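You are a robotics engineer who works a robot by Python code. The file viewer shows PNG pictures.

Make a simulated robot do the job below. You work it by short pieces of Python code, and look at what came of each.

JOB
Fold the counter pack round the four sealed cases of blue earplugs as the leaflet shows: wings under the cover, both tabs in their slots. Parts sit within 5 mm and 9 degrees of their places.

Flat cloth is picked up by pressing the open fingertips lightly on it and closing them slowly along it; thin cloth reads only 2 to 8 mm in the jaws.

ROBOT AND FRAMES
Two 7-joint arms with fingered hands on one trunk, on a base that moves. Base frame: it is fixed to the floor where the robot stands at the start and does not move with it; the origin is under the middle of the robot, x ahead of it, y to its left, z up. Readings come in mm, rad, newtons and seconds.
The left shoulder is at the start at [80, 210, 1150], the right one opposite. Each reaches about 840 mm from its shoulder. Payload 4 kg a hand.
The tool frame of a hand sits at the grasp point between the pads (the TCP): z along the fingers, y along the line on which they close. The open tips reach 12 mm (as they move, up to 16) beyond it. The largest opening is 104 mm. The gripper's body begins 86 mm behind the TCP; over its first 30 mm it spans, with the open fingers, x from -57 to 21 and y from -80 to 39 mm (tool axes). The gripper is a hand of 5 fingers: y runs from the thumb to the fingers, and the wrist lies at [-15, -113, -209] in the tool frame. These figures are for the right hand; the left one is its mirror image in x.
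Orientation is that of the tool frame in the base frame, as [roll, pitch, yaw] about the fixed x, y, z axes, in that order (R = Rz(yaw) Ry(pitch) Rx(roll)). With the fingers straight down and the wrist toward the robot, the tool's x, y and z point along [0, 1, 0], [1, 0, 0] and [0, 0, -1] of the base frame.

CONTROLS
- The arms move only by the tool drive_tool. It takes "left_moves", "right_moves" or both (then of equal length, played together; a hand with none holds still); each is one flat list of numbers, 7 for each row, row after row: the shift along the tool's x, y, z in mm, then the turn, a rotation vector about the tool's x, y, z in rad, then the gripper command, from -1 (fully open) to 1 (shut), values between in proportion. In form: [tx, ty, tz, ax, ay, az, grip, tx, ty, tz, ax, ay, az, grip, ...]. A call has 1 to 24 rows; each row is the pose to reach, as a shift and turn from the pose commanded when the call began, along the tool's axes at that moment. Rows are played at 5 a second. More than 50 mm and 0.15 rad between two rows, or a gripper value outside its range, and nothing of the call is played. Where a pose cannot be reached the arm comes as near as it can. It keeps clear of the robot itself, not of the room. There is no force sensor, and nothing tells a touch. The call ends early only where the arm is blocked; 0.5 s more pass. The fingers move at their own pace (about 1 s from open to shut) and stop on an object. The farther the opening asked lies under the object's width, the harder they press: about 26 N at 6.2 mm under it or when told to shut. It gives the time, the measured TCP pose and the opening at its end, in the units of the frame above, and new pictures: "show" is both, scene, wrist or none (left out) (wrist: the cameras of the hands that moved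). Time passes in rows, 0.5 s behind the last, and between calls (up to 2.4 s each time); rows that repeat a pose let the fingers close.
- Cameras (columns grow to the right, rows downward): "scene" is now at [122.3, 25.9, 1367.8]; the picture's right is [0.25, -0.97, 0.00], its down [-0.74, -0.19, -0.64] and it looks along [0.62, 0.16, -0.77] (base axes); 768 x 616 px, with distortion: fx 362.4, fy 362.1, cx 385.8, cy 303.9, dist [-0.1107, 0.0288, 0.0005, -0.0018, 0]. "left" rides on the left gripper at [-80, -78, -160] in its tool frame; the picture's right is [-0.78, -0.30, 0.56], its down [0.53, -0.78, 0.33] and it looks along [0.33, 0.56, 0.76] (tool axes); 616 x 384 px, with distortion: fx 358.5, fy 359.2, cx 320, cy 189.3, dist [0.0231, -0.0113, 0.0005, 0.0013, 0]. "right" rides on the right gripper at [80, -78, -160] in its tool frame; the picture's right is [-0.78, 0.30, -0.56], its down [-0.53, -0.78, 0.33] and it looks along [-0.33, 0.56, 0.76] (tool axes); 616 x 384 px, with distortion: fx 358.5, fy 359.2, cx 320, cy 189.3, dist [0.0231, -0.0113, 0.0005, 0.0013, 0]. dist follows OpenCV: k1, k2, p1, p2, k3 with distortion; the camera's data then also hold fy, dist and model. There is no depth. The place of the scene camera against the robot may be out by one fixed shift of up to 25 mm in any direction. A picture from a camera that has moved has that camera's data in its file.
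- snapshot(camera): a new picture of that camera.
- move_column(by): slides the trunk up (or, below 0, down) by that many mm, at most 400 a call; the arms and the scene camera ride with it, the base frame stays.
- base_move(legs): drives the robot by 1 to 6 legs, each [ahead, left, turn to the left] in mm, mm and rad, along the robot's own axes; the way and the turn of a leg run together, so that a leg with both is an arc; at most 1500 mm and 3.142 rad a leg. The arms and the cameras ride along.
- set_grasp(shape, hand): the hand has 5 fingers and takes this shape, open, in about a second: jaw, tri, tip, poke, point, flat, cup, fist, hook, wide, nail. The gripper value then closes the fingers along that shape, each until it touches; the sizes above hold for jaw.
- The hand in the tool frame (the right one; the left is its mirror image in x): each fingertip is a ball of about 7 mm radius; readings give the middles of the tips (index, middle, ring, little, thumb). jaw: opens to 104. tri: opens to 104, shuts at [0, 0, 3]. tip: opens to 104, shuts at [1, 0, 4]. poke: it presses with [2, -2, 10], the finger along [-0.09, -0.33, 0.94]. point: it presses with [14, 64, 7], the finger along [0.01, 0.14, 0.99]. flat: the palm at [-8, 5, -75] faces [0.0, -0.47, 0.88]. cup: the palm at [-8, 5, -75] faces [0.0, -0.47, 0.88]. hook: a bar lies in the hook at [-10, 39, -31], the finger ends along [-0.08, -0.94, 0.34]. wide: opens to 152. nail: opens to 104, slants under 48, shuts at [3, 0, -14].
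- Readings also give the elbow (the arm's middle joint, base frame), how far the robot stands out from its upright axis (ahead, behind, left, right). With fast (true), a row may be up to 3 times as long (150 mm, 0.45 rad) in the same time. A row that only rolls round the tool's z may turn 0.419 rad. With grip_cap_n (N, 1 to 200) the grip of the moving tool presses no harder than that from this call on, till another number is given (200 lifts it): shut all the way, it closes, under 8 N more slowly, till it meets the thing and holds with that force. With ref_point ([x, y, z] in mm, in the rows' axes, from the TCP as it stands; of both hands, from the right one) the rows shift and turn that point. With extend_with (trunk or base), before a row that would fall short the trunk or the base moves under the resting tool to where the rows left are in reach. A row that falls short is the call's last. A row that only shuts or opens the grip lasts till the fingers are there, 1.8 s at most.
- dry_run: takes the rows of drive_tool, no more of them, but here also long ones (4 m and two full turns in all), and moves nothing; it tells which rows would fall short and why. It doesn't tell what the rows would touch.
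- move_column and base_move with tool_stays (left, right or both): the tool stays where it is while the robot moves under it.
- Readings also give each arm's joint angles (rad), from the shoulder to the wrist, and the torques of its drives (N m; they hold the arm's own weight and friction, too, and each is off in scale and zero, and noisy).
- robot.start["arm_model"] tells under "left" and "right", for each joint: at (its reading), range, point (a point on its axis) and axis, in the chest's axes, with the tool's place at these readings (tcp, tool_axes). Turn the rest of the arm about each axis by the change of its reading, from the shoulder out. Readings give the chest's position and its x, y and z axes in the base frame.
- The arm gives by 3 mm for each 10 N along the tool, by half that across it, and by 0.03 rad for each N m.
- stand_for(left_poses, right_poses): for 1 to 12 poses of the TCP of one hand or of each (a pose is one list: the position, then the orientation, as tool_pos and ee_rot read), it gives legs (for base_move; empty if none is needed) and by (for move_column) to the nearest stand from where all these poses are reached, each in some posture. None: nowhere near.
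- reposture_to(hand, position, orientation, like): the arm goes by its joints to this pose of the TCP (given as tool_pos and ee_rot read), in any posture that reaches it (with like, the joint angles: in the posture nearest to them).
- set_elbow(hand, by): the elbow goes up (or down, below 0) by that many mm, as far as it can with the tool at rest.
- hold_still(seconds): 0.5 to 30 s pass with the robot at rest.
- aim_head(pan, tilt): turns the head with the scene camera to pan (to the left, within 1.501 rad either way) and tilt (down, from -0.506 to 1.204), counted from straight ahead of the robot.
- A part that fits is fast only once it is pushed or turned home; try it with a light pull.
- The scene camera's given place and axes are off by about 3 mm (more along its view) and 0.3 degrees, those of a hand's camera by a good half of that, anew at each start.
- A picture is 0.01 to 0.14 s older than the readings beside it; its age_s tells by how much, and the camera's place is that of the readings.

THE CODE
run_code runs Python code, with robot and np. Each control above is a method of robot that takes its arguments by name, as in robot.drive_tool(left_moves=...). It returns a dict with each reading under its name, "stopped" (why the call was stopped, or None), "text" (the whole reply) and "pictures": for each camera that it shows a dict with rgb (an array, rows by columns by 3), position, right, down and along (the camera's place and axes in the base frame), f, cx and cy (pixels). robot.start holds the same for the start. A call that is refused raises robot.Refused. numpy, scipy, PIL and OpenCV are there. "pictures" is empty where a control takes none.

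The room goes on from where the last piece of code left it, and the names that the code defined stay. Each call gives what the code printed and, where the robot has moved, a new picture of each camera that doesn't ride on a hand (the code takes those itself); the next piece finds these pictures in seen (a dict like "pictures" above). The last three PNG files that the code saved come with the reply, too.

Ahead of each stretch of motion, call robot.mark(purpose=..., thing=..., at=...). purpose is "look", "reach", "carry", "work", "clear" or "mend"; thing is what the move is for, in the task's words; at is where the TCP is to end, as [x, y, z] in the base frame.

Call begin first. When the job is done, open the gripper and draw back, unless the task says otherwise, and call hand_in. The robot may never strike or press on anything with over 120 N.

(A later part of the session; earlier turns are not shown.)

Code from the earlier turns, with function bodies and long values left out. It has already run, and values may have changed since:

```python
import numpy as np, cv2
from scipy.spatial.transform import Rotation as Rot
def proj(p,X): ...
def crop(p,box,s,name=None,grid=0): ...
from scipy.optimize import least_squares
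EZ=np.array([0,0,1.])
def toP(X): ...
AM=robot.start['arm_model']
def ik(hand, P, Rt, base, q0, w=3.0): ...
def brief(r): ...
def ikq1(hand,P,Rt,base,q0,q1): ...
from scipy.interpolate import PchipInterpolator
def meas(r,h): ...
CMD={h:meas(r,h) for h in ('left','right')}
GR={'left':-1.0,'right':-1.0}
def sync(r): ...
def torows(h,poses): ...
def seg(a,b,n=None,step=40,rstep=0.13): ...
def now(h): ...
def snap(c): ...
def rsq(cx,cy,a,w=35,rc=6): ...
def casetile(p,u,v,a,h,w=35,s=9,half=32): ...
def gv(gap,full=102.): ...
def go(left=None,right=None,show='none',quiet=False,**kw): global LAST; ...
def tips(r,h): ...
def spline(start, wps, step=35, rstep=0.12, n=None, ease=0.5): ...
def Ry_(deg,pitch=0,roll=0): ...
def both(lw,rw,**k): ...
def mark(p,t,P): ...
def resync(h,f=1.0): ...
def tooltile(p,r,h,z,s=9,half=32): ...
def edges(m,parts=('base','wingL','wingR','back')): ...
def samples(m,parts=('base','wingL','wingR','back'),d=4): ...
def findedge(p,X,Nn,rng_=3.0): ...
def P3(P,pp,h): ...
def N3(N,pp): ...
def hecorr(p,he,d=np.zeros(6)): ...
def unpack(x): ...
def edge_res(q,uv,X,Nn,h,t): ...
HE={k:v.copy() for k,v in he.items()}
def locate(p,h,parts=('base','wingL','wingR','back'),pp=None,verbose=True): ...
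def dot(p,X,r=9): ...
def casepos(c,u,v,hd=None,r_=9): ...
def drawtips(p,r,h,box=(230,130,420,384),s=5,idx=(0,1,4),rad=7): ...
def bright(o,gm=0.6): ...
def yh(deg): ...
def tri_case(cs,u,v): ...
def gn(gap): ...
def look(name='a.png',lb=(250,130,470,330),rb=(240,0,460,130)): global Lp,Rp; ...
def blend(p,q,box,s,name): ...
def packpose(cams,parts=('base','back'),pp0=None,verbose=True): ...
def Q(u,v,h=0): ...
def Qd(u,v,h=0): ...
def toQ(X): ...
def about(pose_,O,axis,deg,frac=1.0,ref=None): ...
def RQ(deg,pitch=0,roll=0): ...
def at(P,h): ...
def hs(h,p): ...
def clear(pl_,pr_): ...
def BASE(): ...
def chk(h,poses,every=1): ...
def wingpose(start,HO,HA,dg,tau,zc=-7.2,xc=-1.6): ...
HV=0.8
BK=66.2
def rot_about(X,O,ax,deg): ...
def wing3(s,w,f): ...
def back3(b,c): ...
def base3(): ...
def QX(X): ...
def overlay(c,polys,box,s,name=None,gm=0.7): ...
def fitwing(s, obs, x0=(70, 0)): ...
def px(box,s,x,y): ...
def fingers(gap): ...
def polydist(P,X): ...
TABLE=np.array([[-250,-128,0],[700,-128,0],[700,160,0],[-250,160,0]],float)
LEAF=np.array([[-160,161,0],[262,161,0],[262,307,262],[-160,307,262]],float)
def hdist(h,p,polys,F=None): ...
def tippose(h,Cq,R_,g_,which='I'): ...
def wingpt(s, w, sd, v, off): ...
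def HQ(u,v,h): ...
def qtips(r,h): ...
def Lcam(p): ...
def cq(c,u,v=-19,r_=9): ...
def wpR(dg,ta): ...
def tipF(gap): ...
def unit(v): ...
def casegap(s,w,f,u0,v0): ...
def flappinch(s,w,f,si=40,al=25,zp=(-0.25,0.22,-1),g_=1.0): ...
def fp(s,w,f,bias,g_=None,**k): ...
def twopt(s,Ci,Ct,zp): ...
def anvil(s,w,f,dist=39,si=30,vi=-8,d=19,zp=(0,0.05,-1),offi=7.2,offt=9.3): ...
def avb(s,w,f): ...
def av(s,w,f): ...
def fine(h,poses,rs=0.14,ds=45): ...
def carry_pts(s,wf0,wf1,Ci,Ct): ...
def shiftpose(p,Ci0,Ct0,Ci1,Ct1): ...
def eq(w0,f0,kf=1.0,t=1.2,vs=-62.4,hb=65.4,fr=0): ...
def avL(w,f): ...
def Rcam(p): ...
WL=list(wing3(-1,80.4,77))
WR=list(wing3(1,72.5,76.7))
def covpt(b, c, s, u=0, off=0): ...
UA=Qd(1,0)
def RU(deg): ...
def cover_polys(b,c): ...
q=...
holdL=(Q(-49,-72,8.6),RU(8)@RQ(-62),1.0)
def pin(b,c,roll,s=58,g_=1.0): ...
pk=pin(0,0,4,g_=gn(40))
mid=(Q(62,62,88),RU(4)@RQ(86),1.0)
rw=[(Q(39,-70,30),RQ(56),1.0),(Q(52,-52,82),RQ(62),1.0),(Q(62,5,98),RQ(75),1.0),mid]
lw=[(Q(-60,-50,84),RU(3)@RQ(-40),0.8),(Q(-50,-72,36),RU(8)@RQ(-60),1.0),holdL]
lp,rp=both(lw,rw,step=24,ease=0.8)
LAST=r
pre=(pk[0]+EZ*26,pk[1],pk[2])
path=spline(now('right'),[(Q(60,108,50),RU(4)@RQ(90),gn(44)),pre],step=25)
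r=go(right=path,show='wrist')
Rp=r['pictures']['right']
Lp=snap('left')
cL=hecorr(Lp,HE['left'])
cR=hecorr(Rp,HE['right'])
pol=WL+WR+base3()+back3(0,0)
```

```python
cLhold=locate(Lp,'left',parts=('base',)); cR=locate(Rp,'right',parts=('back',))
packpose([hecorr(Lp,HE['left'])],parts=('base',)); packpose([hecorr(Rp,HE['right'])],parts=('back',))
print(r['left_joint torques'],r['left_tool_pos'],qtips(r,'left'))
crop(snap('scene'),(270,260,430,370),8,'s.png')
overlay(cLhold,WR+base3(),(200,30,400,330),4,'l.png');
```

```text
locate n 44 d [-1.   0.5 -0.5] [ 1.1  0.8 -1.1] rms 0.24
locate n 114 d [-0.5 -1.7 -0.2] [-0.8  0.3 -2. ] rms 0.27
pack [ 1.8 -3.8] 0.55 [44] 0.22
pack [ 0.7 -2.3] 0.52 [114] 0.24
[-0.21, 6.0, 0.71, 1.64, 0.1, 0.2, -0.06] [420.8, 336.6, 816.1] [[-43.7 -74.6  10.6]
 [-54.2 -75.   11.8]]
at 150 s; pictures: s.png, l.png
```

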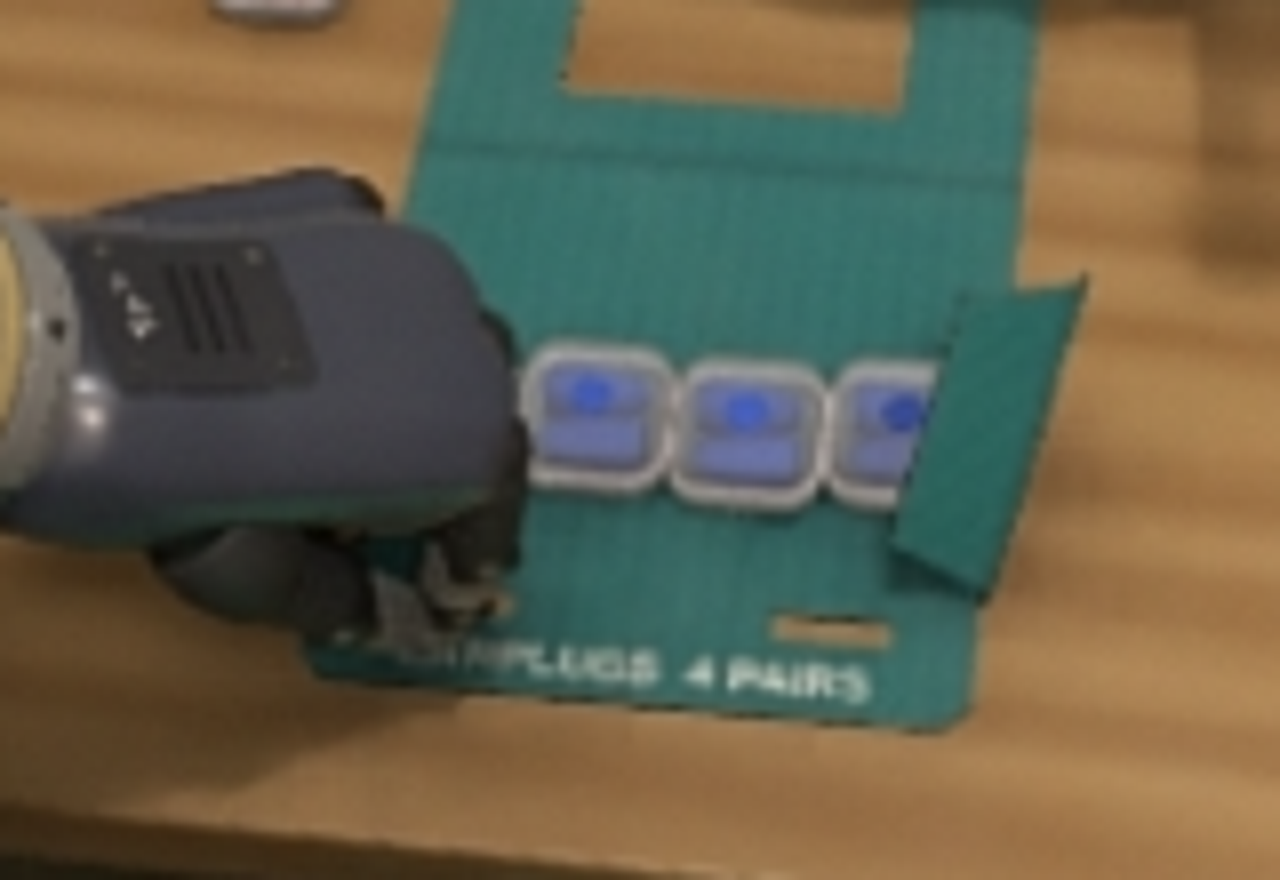

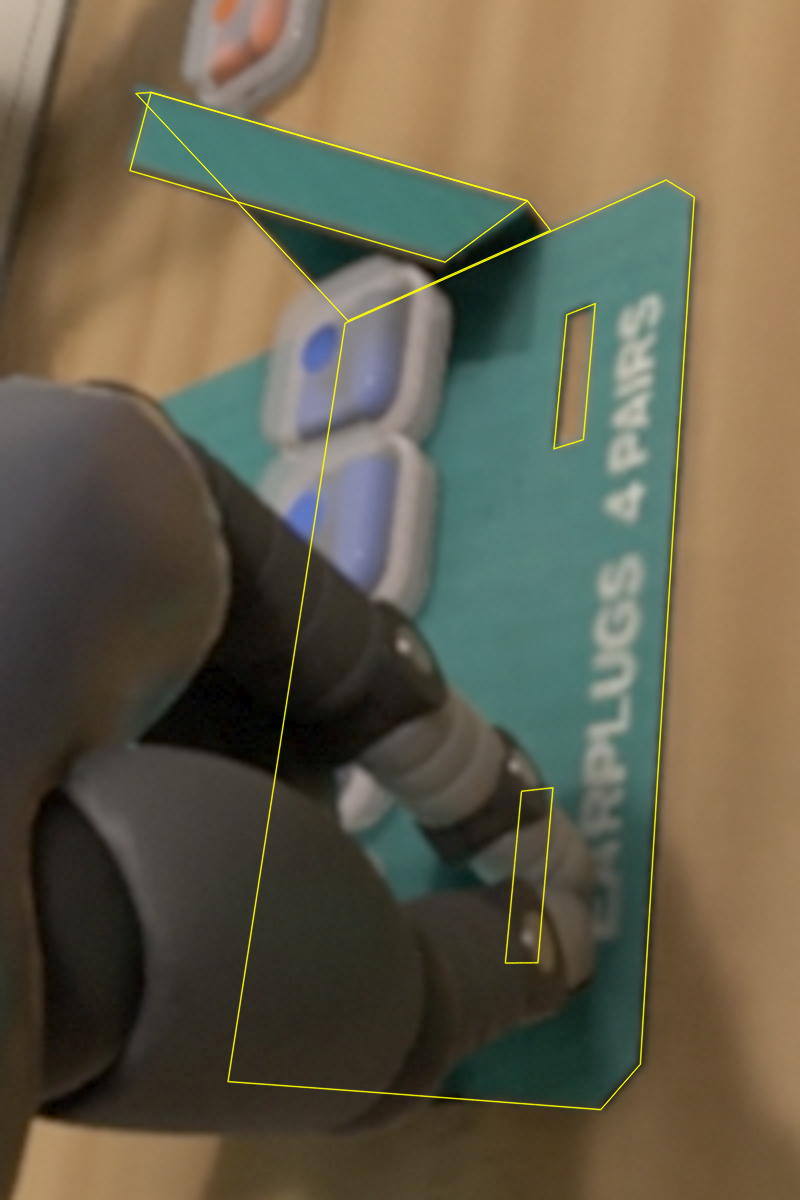

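```python
BR=Qd(1.3,1.0,0)
dn=(pk[0]+BR+EZ*(-1.4),pk[1],gn(40)); print(toQ(dn[0]))
mark('reach','cover of the counter pack',dn[0])
r=go(right=spline(now('right'),[dn],n=4,ease=0.9)); print(qtips(r,'right'),r['right_joint torques'],LAST['right_fingertips'])
```

```text
[ 60.3        127.22649528  -9.47685207]
right P [ 60.6 124.8  -8.3] err [0.7 1.1 1.2] rot err [-0.007 -0.002  0.001] gap 41.3 q [-0.15  1.2  -0.65  0.29  1.25 -1.21 -1.44] elbow [ 280. -159.  225.]
[[ 33.3 125.4   6.3]
 [ 89.1 126.6   5.5]] [0.0, 14.24, -0.42, 5.21, 0.46, -0.12, -0.16] [[1.9, 27.8, -14.6], [-9.0, -4.2, -46.7], [-24.6, -6.9, -54.1], [-36.3, -7.5, -61.1], [0.7, -28.0, -14.1]]
at 151 s; pictures: scene
```

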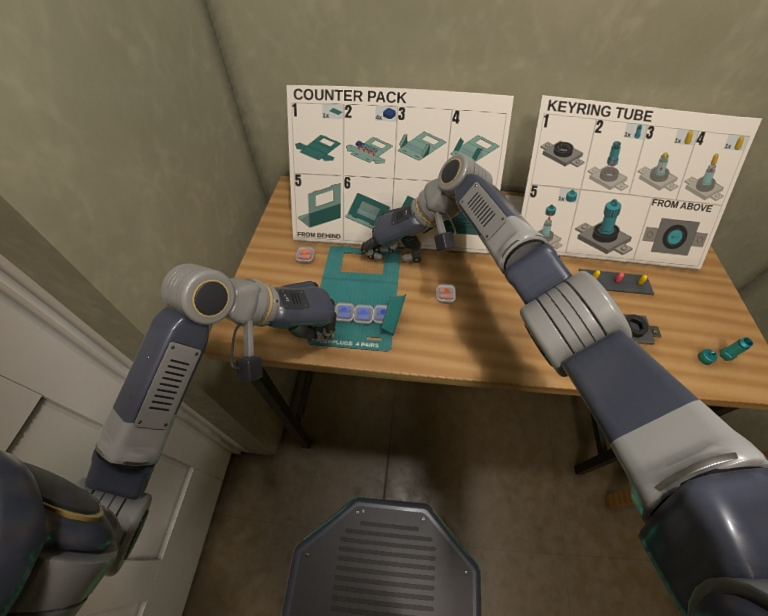

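```python
dn=(dn[0]+Qd(-1.0,0),dn[1],1.0)
r=go(right=[(CMD['right'][0],dn[1],1.0)],grip_cap_n=5,show='wrist'); print(qtips(r,'right'),r['right_joint torques'],LAST['right_fingertips'])
Rp=r['pictures']['right']; cR=hecorr(Rp,HE['right'])
overlay(cR,base3()+back3(0,0),(200,100,440,384),3.5,'r.png');
```

```text
right P [ 60.2 124.5  -8.3] err [0.3 0.8 1.2] rot err [-0.007 -0.002  0.001] gap 31.3 q [-0.15  1.2  -0.65  0.29  1.25 -1.21 -1.44] elbow [ 280. -159.  225.]
[[ 40.3 125.5   5.5]
 [ 83.6 125.3   6.8]] [0.64, 14.22, -0.73, 4.67, 0.16, -0.12, -0.14] [[1.5, 20.4, -13.8], [-9.0, -4.2, -46.7], [-24.6, -6.9, -54.1], [-36.3, -7.5, -61.1], [1.6, -22.9, -15.4]]
at 152 s; pictures: scene, r.png
```

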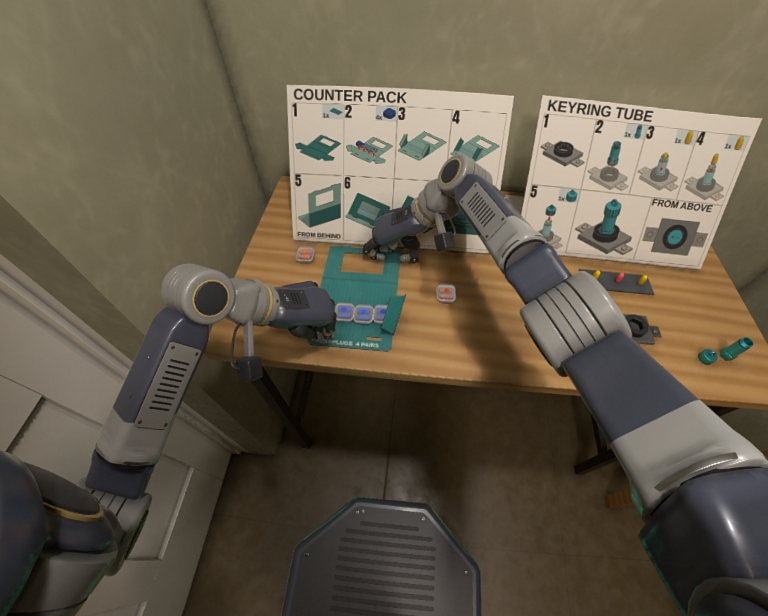

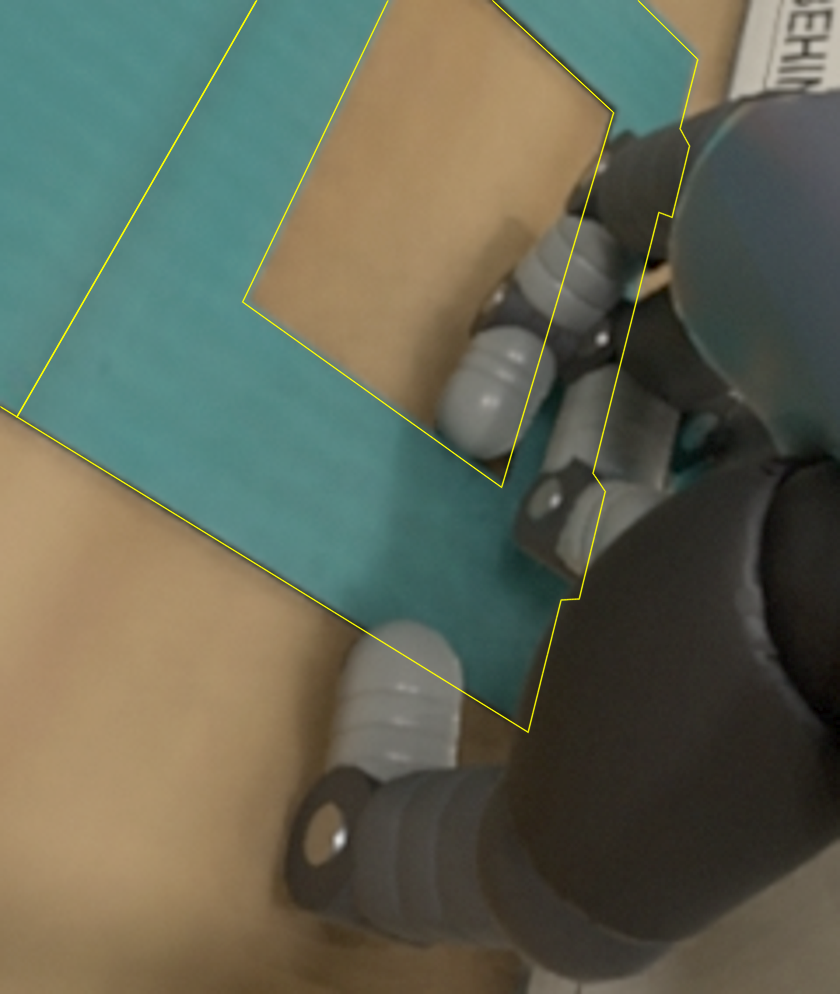

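```python
BR=Qd(1.0,0.8,0)
def pinb(b,c,ro): p=pin(b,c,ro); return (p[0]+BR,p[1],1.0)
path=[pinb(*x) for x in [(0,4,4.5),(0,11,6),(1,19,8),(6,23,11),(12,25,14)]]
print([toQ(p[0]).round().tolist() for p in path])
mark('work','back of the counter pack',pinb(86,25,62)[0])
r=go(right=path,show='wrist'); print(qtips(r,'right'),LAST['right_fingertips'])
Rp=r['pictures']['right']; cR=hecorr(Rp,HE['right']); Lp=snap('left')
pol=base3()+back3(12,25)
overlay(cR,pol,(0,0,616,384),2,'r.png'); overlay(Lcam(Lp),pol,(0,0,400,250),3,'l.png');
```

```text
[[60.0, 127.0, -4.0], [60.0, 126.0, 3.0], [60.0, 124.0, 13.0], [60.0, 121.0, 27.0], [60.0, 116.0, 41.0]]
right P [ 59.6 111.3  41. ] err [-0.1 -0.8 -0. ] rot err [-0.004 -0.002 -0.   ] gap 15.5 q [ 0.03  1.06 -0.77  0.84  1.14 -1.21 -1.19] elbow [ 330. -174.  188.]
[[ 46.2 109.1  54.8]
 [ 76.3 109.   55.4]] [[2.2, 13.8, -14.7], [-9.1, -4.4, -49.0], [-24.2, -6.6, -56.7], [-36.2, -8.0, -63.3], [2.1, -16.3, -15.5]]
at 154 s; pictures: scene, r.png, l.png
```

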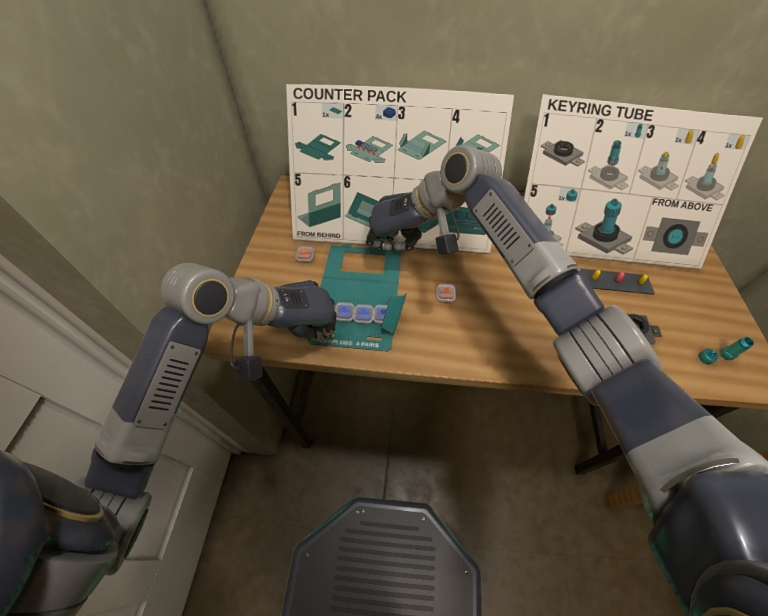

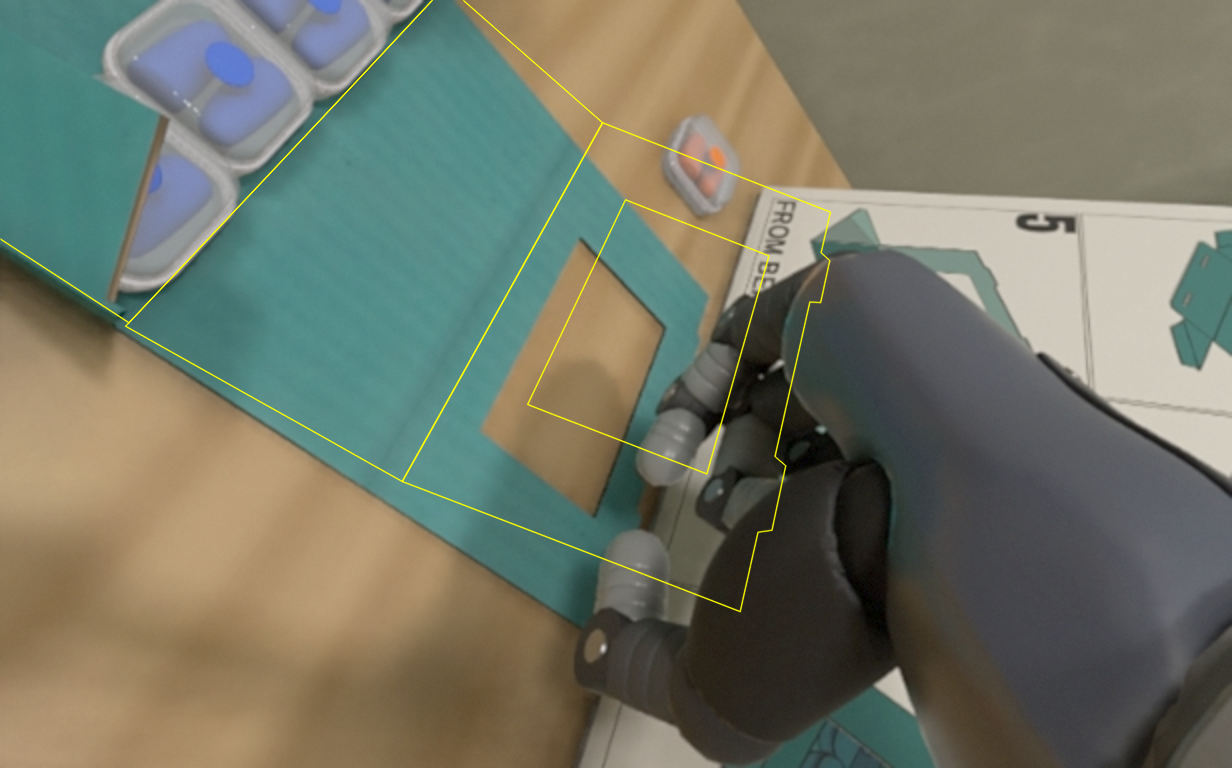

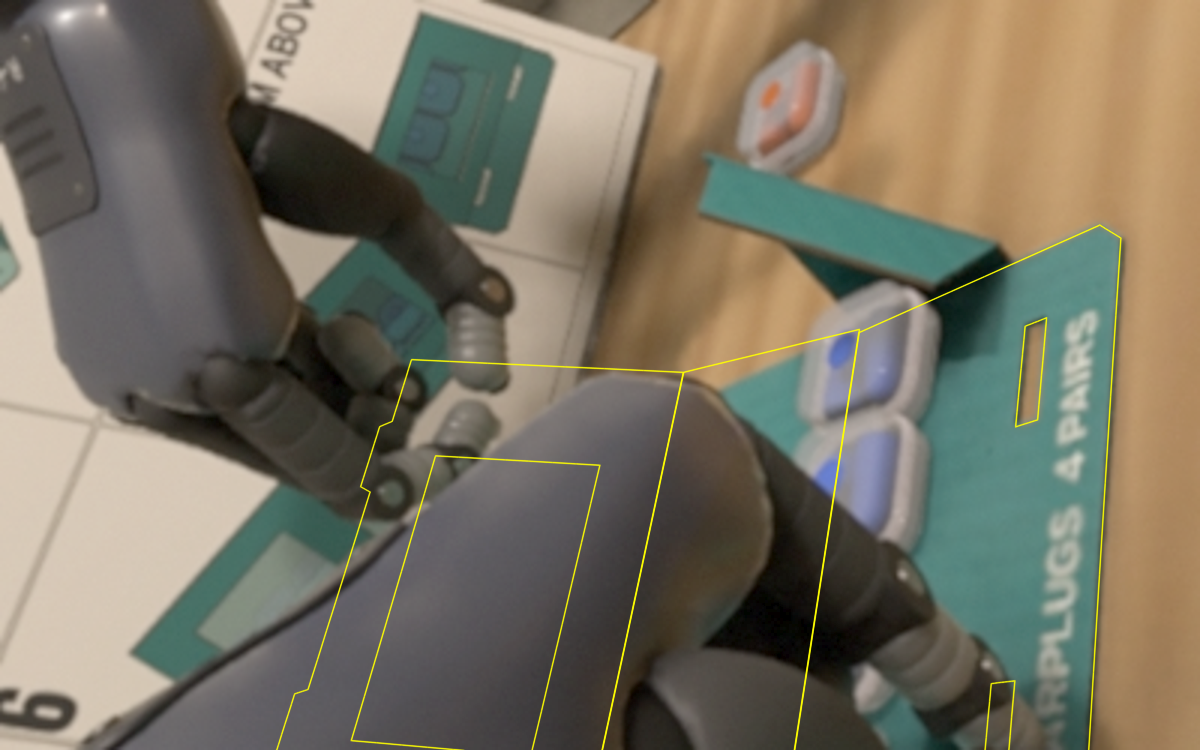

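```python
dn=(pk[0]+Qd(0.0,0.8)+EZ*(-2.2),pk[1],gn(38))
mark('mend','cover of the counter pack',dn[0])
path=spline(now('right'),[(dn[0]+EZ*16,dn[1],gn(38)),dn],n=7,ease=0.8)
path=[(p[0],p[1],gn(38)) for p in path]
r=go(right=path,grip_cap_n=20); print(qtips(r,'right'),r['right_joint torques'],LAST['right_fingertips'][0::4])
```

```text
right P [ 56.9 124.   -7.9] err [-1.7  0.5  2.4] rot err [-0.007 -0.005 -0.003] gap 37.6 q [-0.15  1.2  -0.68  0.3   1.27 -1.21 -1.43] elbow [ 282. -156.  224.]
[[ 30.5 124.4   6. ]
 [ 84.1 124.4   7.2]] [0.14, 13.91, -0.65, 4.09, 0.2, 0.11, -0.27] [[2.0, 26.9, -13.9], [2.1, -26.7, -15.5]]
at 156 s; pictures: scene
```

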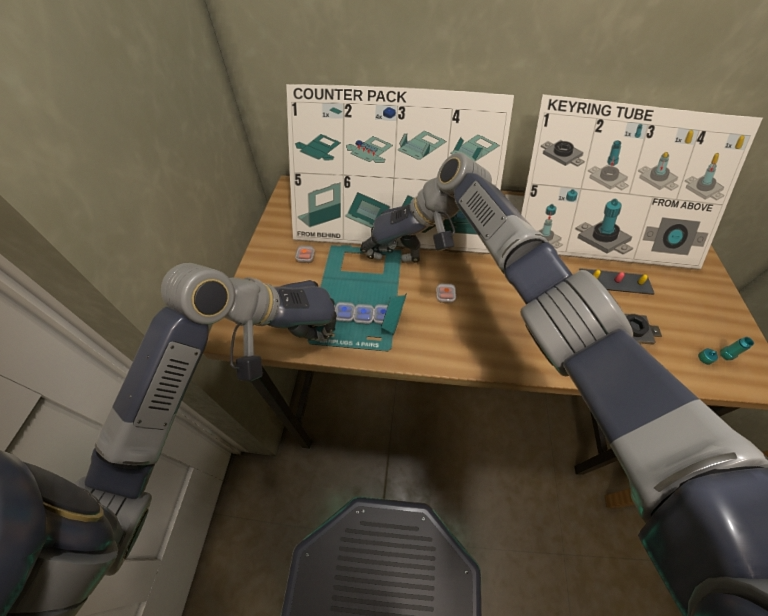

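```python
r=go(right=[(dn[0]+Qd(0.6,0),dn[1],1.0)]*6,grip_cap_n=5,show='wrist'); print(qtips(r,'right'),r['right_joint torques'],LAST['right_fingertips'][0::4])
Rp=r['pictures']['right']; cR=locate(Rp,'right',parts=('back',))
overlay(cR,base3()+back3(0,0),(240,150,420,384),4,'r.png');
```

```text
right P [ 57.4 123.9  -8.1] err [-1.8  0.4  2.2] rot err [-0.004 -0.004 -0.001] gap 27.2 q [-0.15  1.21 -0.68  0.29  1.27 -1.21 -1.43] elbow [ 283. -155.  228.]
[[ 40.2 124.7   5.7]
 [ 81.8 125.    6.5]] [0.26, 14.48, -0.62, 4.42, 0.32, 0.14, -0.19] [[1.7, 17.6, -13.9], [1.4, -24.0, -14.8]]
locate n 92 d [ 0.1  0.1 -0.4] [-1.7  2.6 -0.1] rms 0.36
at 157 s; pictures: scene, r.png
```

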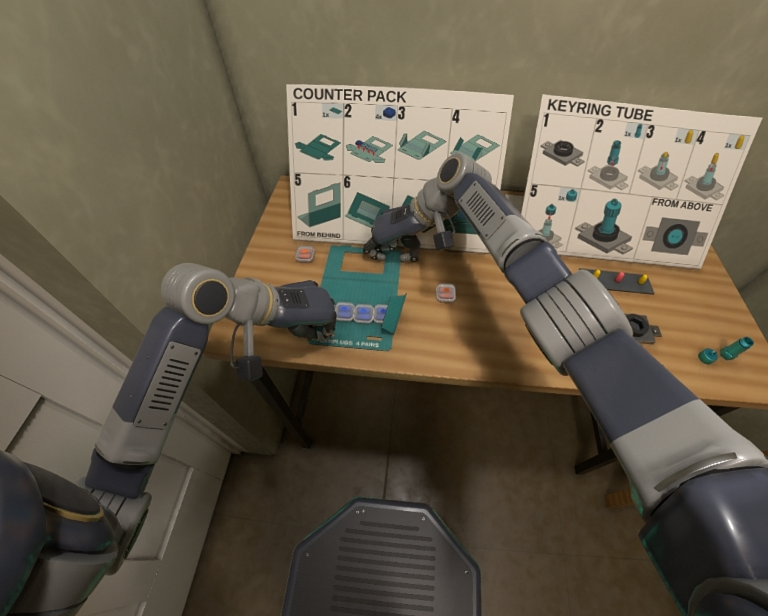

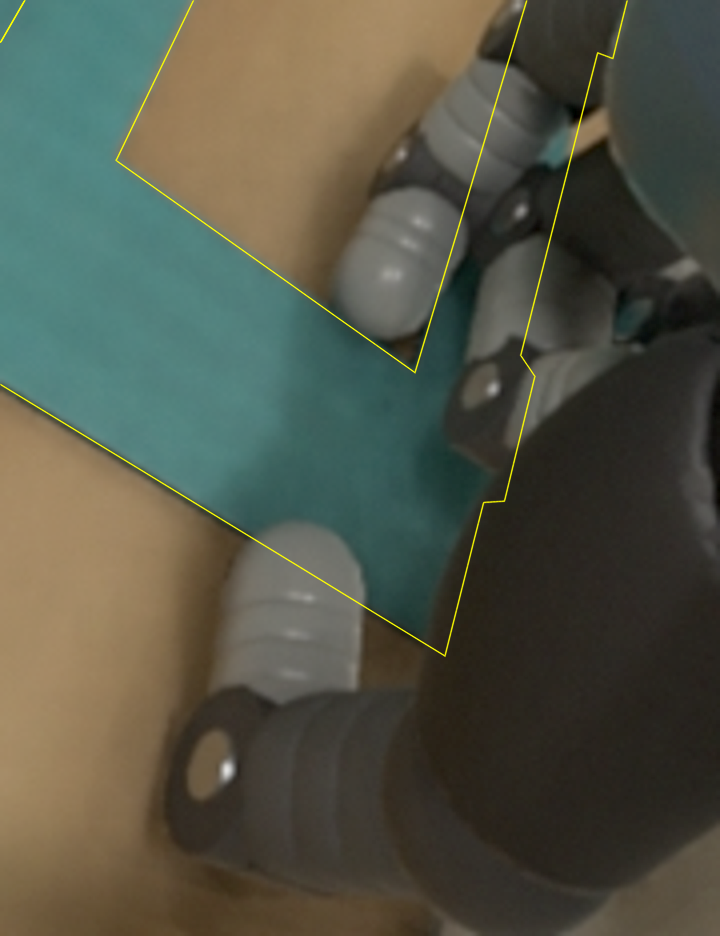

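```python
r=robot.hold_still(seconds=0.8); LAST=r
print(r['right_finger_gap'],qtips(r,'right'),r['right_joint torques'],r['right_fingertips'][0::4])
```

```text
27.1 [[ 40.2 124.7   5.7]
 [ 81.8 125.    6.5]] [0.32, 14.08, -0.51, 4.69, 0.33, 0.21, -0.17] [[1.7, 17.6, -13.9], [1.4, -24.0, -14.8]]
at 158 s; pictures: scene
```

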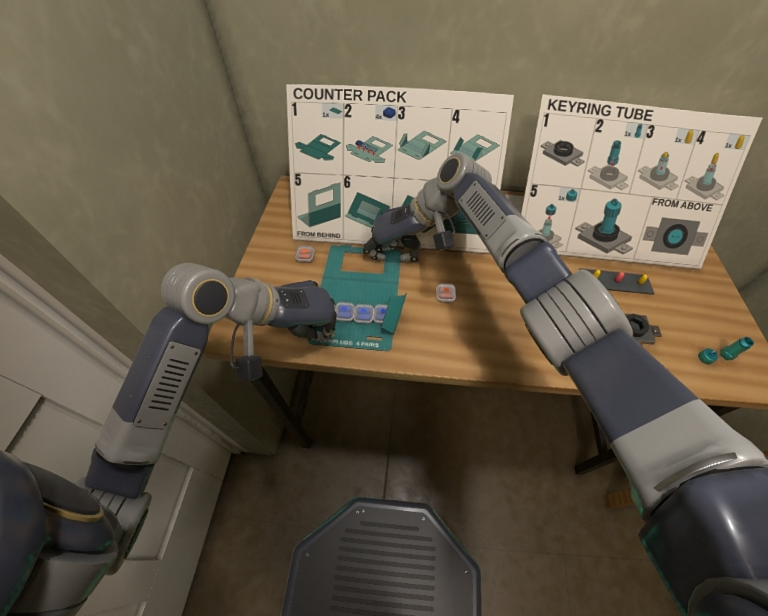

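```python
BR=Qd(0.0,0.6,0)
path=[pinb(*x) for x in [(0,1,4),(0,4,4.3),(0,8,5),(0,12,6)]]
mark('work','back of the counter pack',pinb(86,25,62)[0])
r=go(right=path,show='wrist'); print(qtips(r,'right'),LAST['right_fingertips'][0::4])
Rp=r['pictures']['right']; cR=hecorr(Rp,HE['right'])
overlay(cR,base3()+back3(0,12),(100,20,450,384),2.6,'r.png');
```

```text
right P [ 58.2 124.5   3.8] err [-0.4  2.1 -0.3] rot err [-0.005 -0.002  0.004] gap 26.4 q [-0.1   1.16 -0.7   0.45  1.23 -1.22 -1.35] elbow [ 297. -162.  212.]
[[ 41.1 124.9  17.5]
 [ 82.6 125.3  17.5]] [[1.7, 17.6, -13.9], [1.1, -23.9, -14.0]]
at 159 s; pictures: scene, r.png
```

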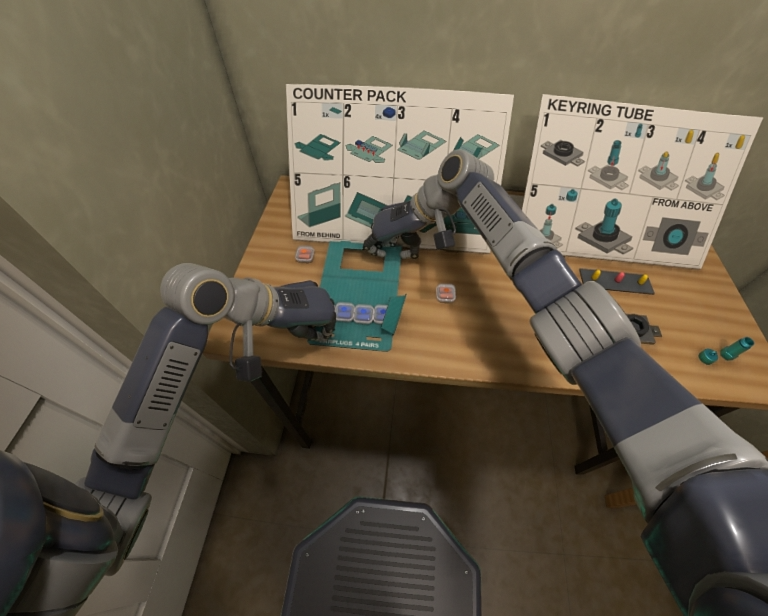

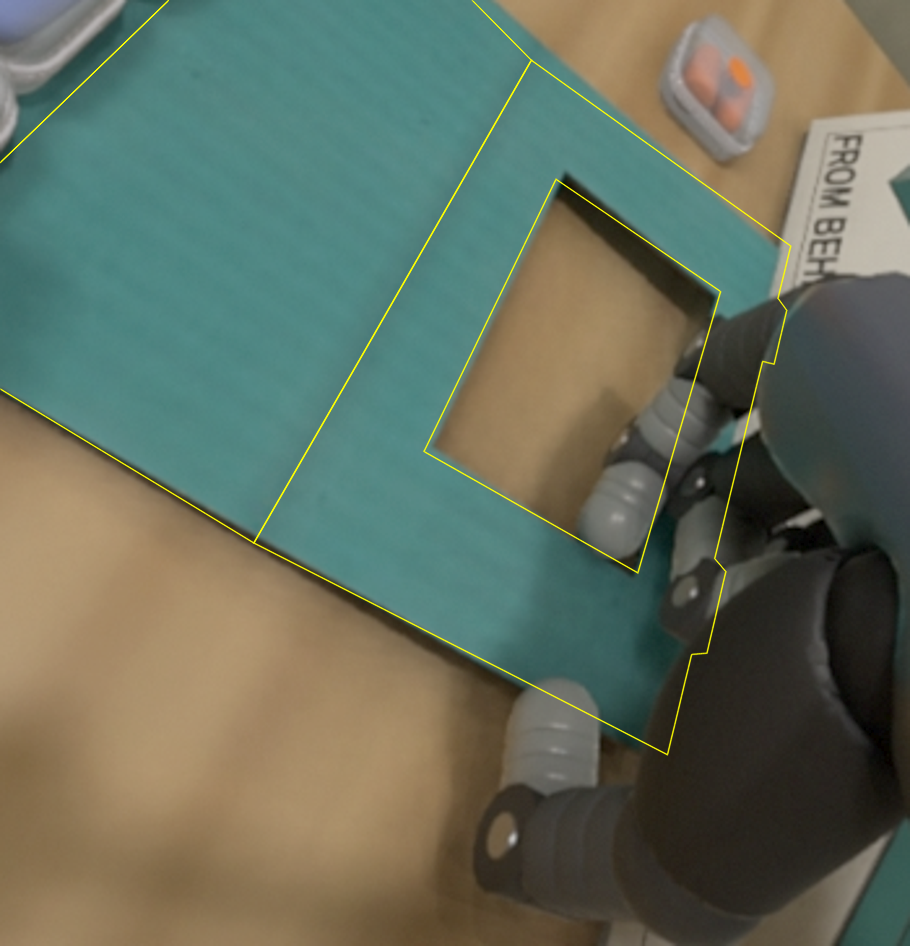

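```python
def arc(keys,dstep=14):
    K=np.array(keys,float); P=np.array([pinb(*k)[0] for k in K]); d=np.maximum(np.linalg.norm(np.diff(P,axis=0),axis=1)/dstep,np.abs(np.diff(K[:,2]))/7.0)
    s=np.r_[0,np.cumsum(d)]; n=int(np.ceil(s[-1]*1.1)); t=np.arange(1,n+1)/n; tt=0.6*t+0.4*(3*t*t-2*t**3)
    return [pinb(*k) for k in PchipInterpolator(s,K)(tt*s[-1])]
path=arc([(0,12,6),(3,20,9),(12,25,15),(30,25,27),(50,25,40)])
print(len(path))
r=go(right=path,show='wrist',grip_cap_n=8); print(qtips(r,'right'),LAST['right_fingertips'][0::4])
Rp=r['pictures']['right']; cR=hecorr(Rp,HE['right']); Lp=snap('left'); packpose([Lcam(Lp)],parts=('base',))
pol=base3()+back3(50,25)
overlay(cR,pol,(0,0,616,384),2,'r.png'); overlay(Lcam(Lp),pol,(0,0,400,250),3,'l.png');
```

```text
10
right P [ 60.4  62.1 101.9] err [1.4 0.6 0.8] rot err [-0.001 -0.004  0.004] gap 25.1 q [ 0.26  0.81 -0.93  1.57  0.73 -1.09 -0.99] elbow [ 379. -232.  128.]
[[ 41.   56.6 110.4]
 [ 83.6  56.3 111.3]] [[1.5, 19.4, -12.4], [1.0, -23.2, -13.3]]
pack [ 1.6 -4.7] -0.73 [43] 0.19
at 161 s; pictures: scene, r.png, l.png
```

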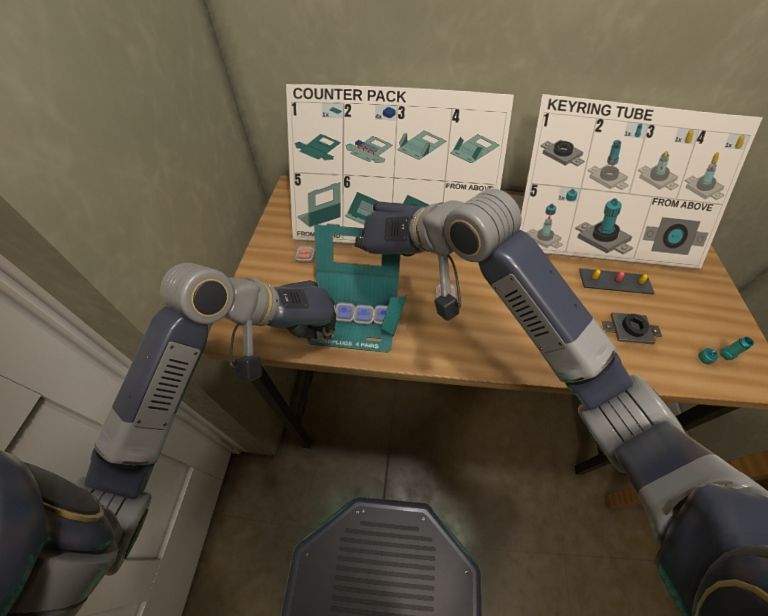

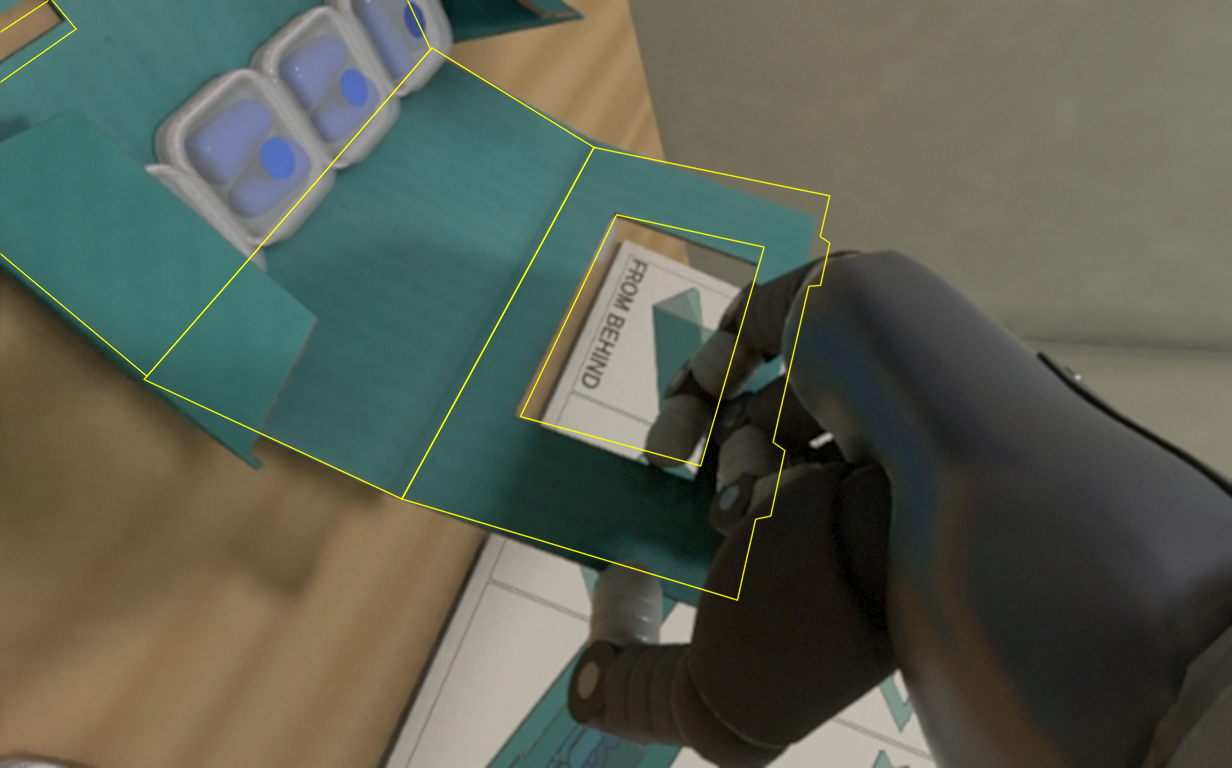

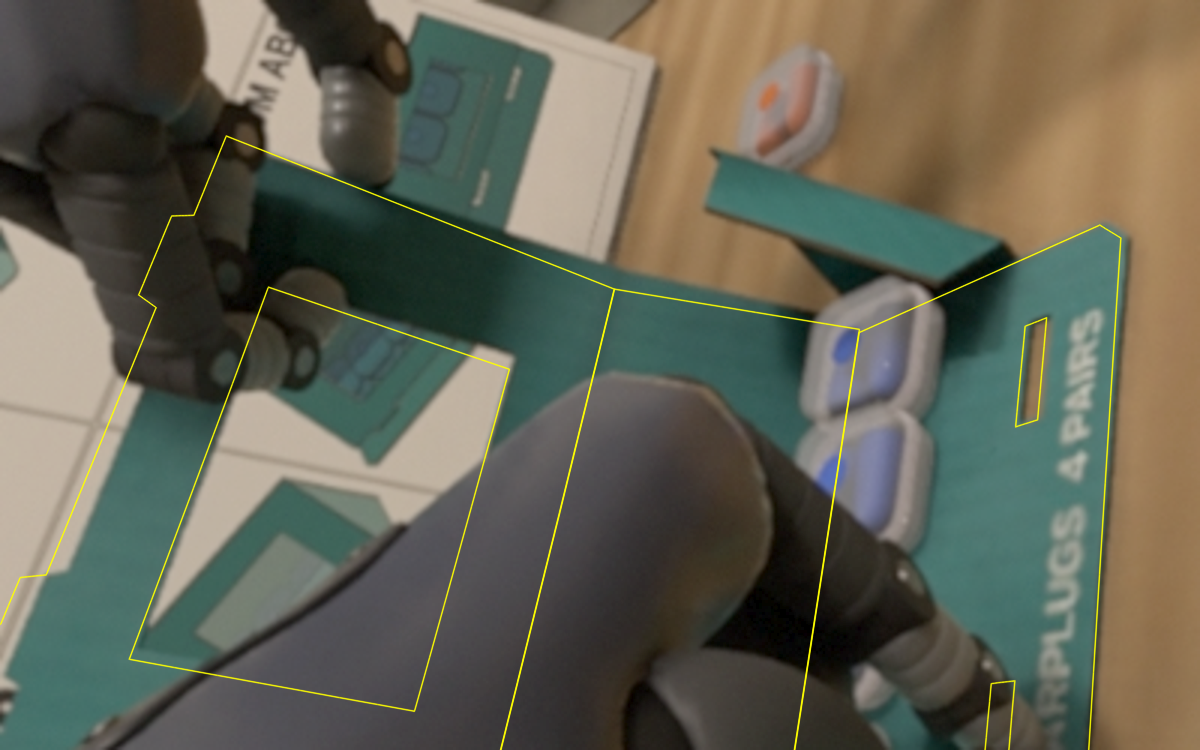

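```python
PP=packpose([Lcam(Lp)],parts=('base',)); UA=Qd(1,0)
def fitbc(obs,x0,extra=False):
    # obs: (cam,k,index|(i,j),uv), k: 0 back,1 cover,2 window
    def f(x):
        B3=back3(x[0],x[1]); r_=[]
        for c,k,i,uv in obs:
            X=B3[k]
            if isinstance(i,tuple):
                Y=proj(c,QX(np.linspace(X[i[0]],X[i[1]],9))); j=min(7,np.linalg.norm(Y-uv,axis=1).argmin()); a,b=Y[j],Y[j+1]; t=(b-a)/np.linalg.norm(b-a); d=np.array(uv)-a; r_.append(t[0]*d[1]-t[1]*d[0])
            else: r_+=list(proj(c,QX(X[i]))[0]-uv)
        return np.array(r_)
    o=least_squares(f,x0); return o.x.round(1),o.fun.round(1)
cL=Lcam(Lp); b0=(0,0,400,250); b1=(0,0,616,384)
obs=[(cL,2,1,px(b0,3,516,354)),(cL,2,3,px(b0,3,143,657)),(cL,0,2,px(b0,3,622,270)),(cR,2,0,px(b1,2,613,214)),(cR,2,1,px(b1,2,516,416)),(cR,2,3,px(b1,2,756,256)),(cR,1,11,px(b1,2,815,214))]
print(fitbc(obs,(50,20)))
P_,R_=meas(r,'right'); o=fitbc(obs,(50,20))[0]
for s in (54,56,58,60,62): print(s,((QX(covpt(*o,s,59,0.6))[0]-P_)@R_).round(1))
```

```text
pack [ 1.6 -4.7] -0.73 [43] 0.19
(array([50.3, 20.8]), array([-1.1,  2.2, -2.6, -2.2, -0.8,  2.8,  0.7,  3.3, -0.2,  2.5,  2.1,
        2.6,  4.8, -0.2]))
54 [ 5.7 -1.  -4. ]
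56 [ 4. -1. -5.]
58 [ 2.3 -1.  -6. ]
60 [ 0.6 -1.  -7. ]
62 [-1.1 -1.  -8.1]
at 161 s; pictures: none, as the robot has not moved
```

```python
def pin(b,c,roll,s=58,g_=1.0):
    R_=RU(roll)@RQ(90); return (QX(covpt(b,c,s,59,0.6))[0]-R_@np.array([2.0,-1.0,-6.3]),R_,g_)
BR=np.zeros(3); print(toQ(CMD['right'][0]).round(1),toQ(pinb(50.3,21,40)[0]).round(1))
BR=Qd(-1.0,-0.5,-0.7)
q=np.array(LAST['right_joint angles']); hl=now('left'); hl=(meas(LAST,'left')[0],hl[1],1)
for b,c,ro in [(50,21,40),(70,24,53),(85,27,66),(78,42,74),(65,58,77),(52,73,79),(40,88,82),(30,98,82),(24,104,82)]:
    p=pinb(b,c,ro); q,e,pts=ik('right',p[0],p[1],BASE(),q,1.0); cp=cover_polys(b,c); F=fingers(28); S_,rr=hs('right',p); S_=toQ(S_)
    print((b,c,ro),toQ(p[0]).round(),'q',q.round(2),round(e,1),'elb',toP(pts[3]).round(),'cl',clear(hl,p),'low',hdist('right',p,[cp['low'],cp['tr']],F),'flap',min(hdist('right',p,WR,F).values()),'cam',S_[0].round(),'tab',round((polydist(S_,TABLE)-rr).min()),'Lcov',min(hdist('left',hl,list(cp.values()),tipF(0)).values()))
```

```text
[ 56.5  66.9 101.1] [ 58.   67.3 101.5]
(50, 21, 40) [ 57.  67. 101.] q [ 0.24  0.8  -0.94  1.57  0.7  -1.1  -0.96] 0.0 elb [ 378. -229.  129.] cl (77, (6, 9)) low {'I': 4, 'T': 3, 'M': 11, 'R': 9, 'L': 21, 'B': 33} flap 72 cam [ 147. -112.  179.] tab 119 Lcov 66
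(70, 24, 53) [ 57.  25. 116.] q [ 0.33  0.59 -1.03  1.84  0.39 -1.04 -0.96] 0.0 elb [ 379. -281.   91.] cl (48, (6, 9)) low {'I': 3, 'T': 2, 'M': 7, 'R': 5, 'L': 19, 'B': 28} flap 62 cam [ 147. -167.  152.] tab 127 Lcov 52
(85, 27, 66) [ 57.  -9. 118.] q [ 0.45  0.27 -1.16  1.98  0.1  -0.85 -1.14] 0.0 elb [ 360. -368.   55.] cl (27, (6, 10)) low {'I': 2, 'T': 1, 'M': 5, 'R': 4, 'L': 19, 'B': 26} flap 56 cam [ 147. -204.  109.] tab 103 Lcov 25
(78, 42, 74) [ 57.  -8. 114.] q [ 0.54  0.09 -1.19  1.95  0.06 -0.64 -1.37] 0.0 elb [ 337. -419.   46.] cl (23, (6, 10)) low {'I': 2, 'T': 1, 'M': 5, 'R': 4, 'L': 19, 'B': 26} flap 50 cam [ 147. -200.   79.] tab 77 Lcov 21
(65, 58, 77) [ 57.   3. 108.] q [ 0.57  0.08 -1.19  1.9   0.08 -0.54 -1.44] 0.0 elb [ 335. -422.   46.] cl (20, (9, 9)) low {'I': 2, 'T': 1, 'M': 5, 'R': 4, 'L': 19, 'B': 26} flap 43 cam [ 147. -187.   63.] tab 56 Lcov 27
(52, 73, 79) [57. 14. 99.] q [ 0.58  0.09 -1.2   1.84  0.11 -0.45 -1.48] 0.0 elb [ 337. -420.   46.] cl (14, (9, 9)) low {'I': 2, 'T': 1, 'M': 5, 'R': 4, 'L': 19, 'B': 26} flap 36 cam [ 147. -174.   47.] tab 36 Lcov 31
(40, 88, 82) [57. 22. 89.] q [ 0.64  0.06 -1.23  1.77  0.17 -0.34 -1.6 ] 0.0 elb [ 333. -427.   46.] cl (11, (9, 9)) low {'I': 2, 'T': 1, 'M': 5, 'R': 4, 'L': 19, 'B': 26} flap 26 cam [ 147. -164.   27.] tab 15 Lcov 33
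(30, 98, 82) [57. 28. 79.] q [ 0.63  0.09 -1.23  1.73  0.18 -0.31 -1.58] 0.0 elb [ 337. -421.   46.] cl (13, (9, 9)) low {'I': 2, 'T': 1, 'M': 5, 'R': 4, 'L': 19, 'B': 26} flap 18 cam [ 147. -157.   17.] tab 4 Lcov 39
(24, 104, 82) [57. 31. 73.] q [ 0.62  0.1  -1.23  1.71  0.19 -0.28 -1.58] 0.0 elb [ 339. -419.   46.] cl (14, (10, 9)) low {'I': 2, 'T': 1, 'M': 5, 'R': 4, 'L': 19, 'B': 26} flap 13 cam [ 147. -154.   11.] tab -2 Lcov 42
at 161 s; pictures: none, as the robot has not moved
```

```python
path=arc([(50,21,40),(70,24,53),(85,27,66)])
mark('work','back of the counter pack',path[-1][0])
r=go(right=path+[path[-1]]*4,show='wrist'); print(len(path),qtips(r,'right'),LAST['right_fingertips'][0::4])
Rp=r['pictures']['right']; cR=hecorr(Rp,HE['right']); Lp=snap('left'); packpose([Lcam(Lp)],parts=('base',))
pol=base3()+back3(85,27)
overlay(cR,pol,(0,0,616,384),2,'r.png'); overlay(Lcam(Lp),pol,(0,0,400,250),3,'l.png');
```

```text
right P [ 59.6 -15.1 121. ] err [ 1.1 -1.1  3.3] rot err [-0.006 -0.     0.009] gap 24.9 q [ 0.5   0.3  -1.2   1.98  0.12 -0.84 -1.12] elbow [ 364. -369.   58.]
7 [[ 38.8 -21.6 124.9]
 [ 81.3 -22.7 126.9]] [[1.5, 19.4, -12.4], [-0.3, -23.1, -14.5]]
pack [ 1.6 -4.7] -0.73 [38] 0.19
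at 164 s; pictures: scene, r.png, l.png
```

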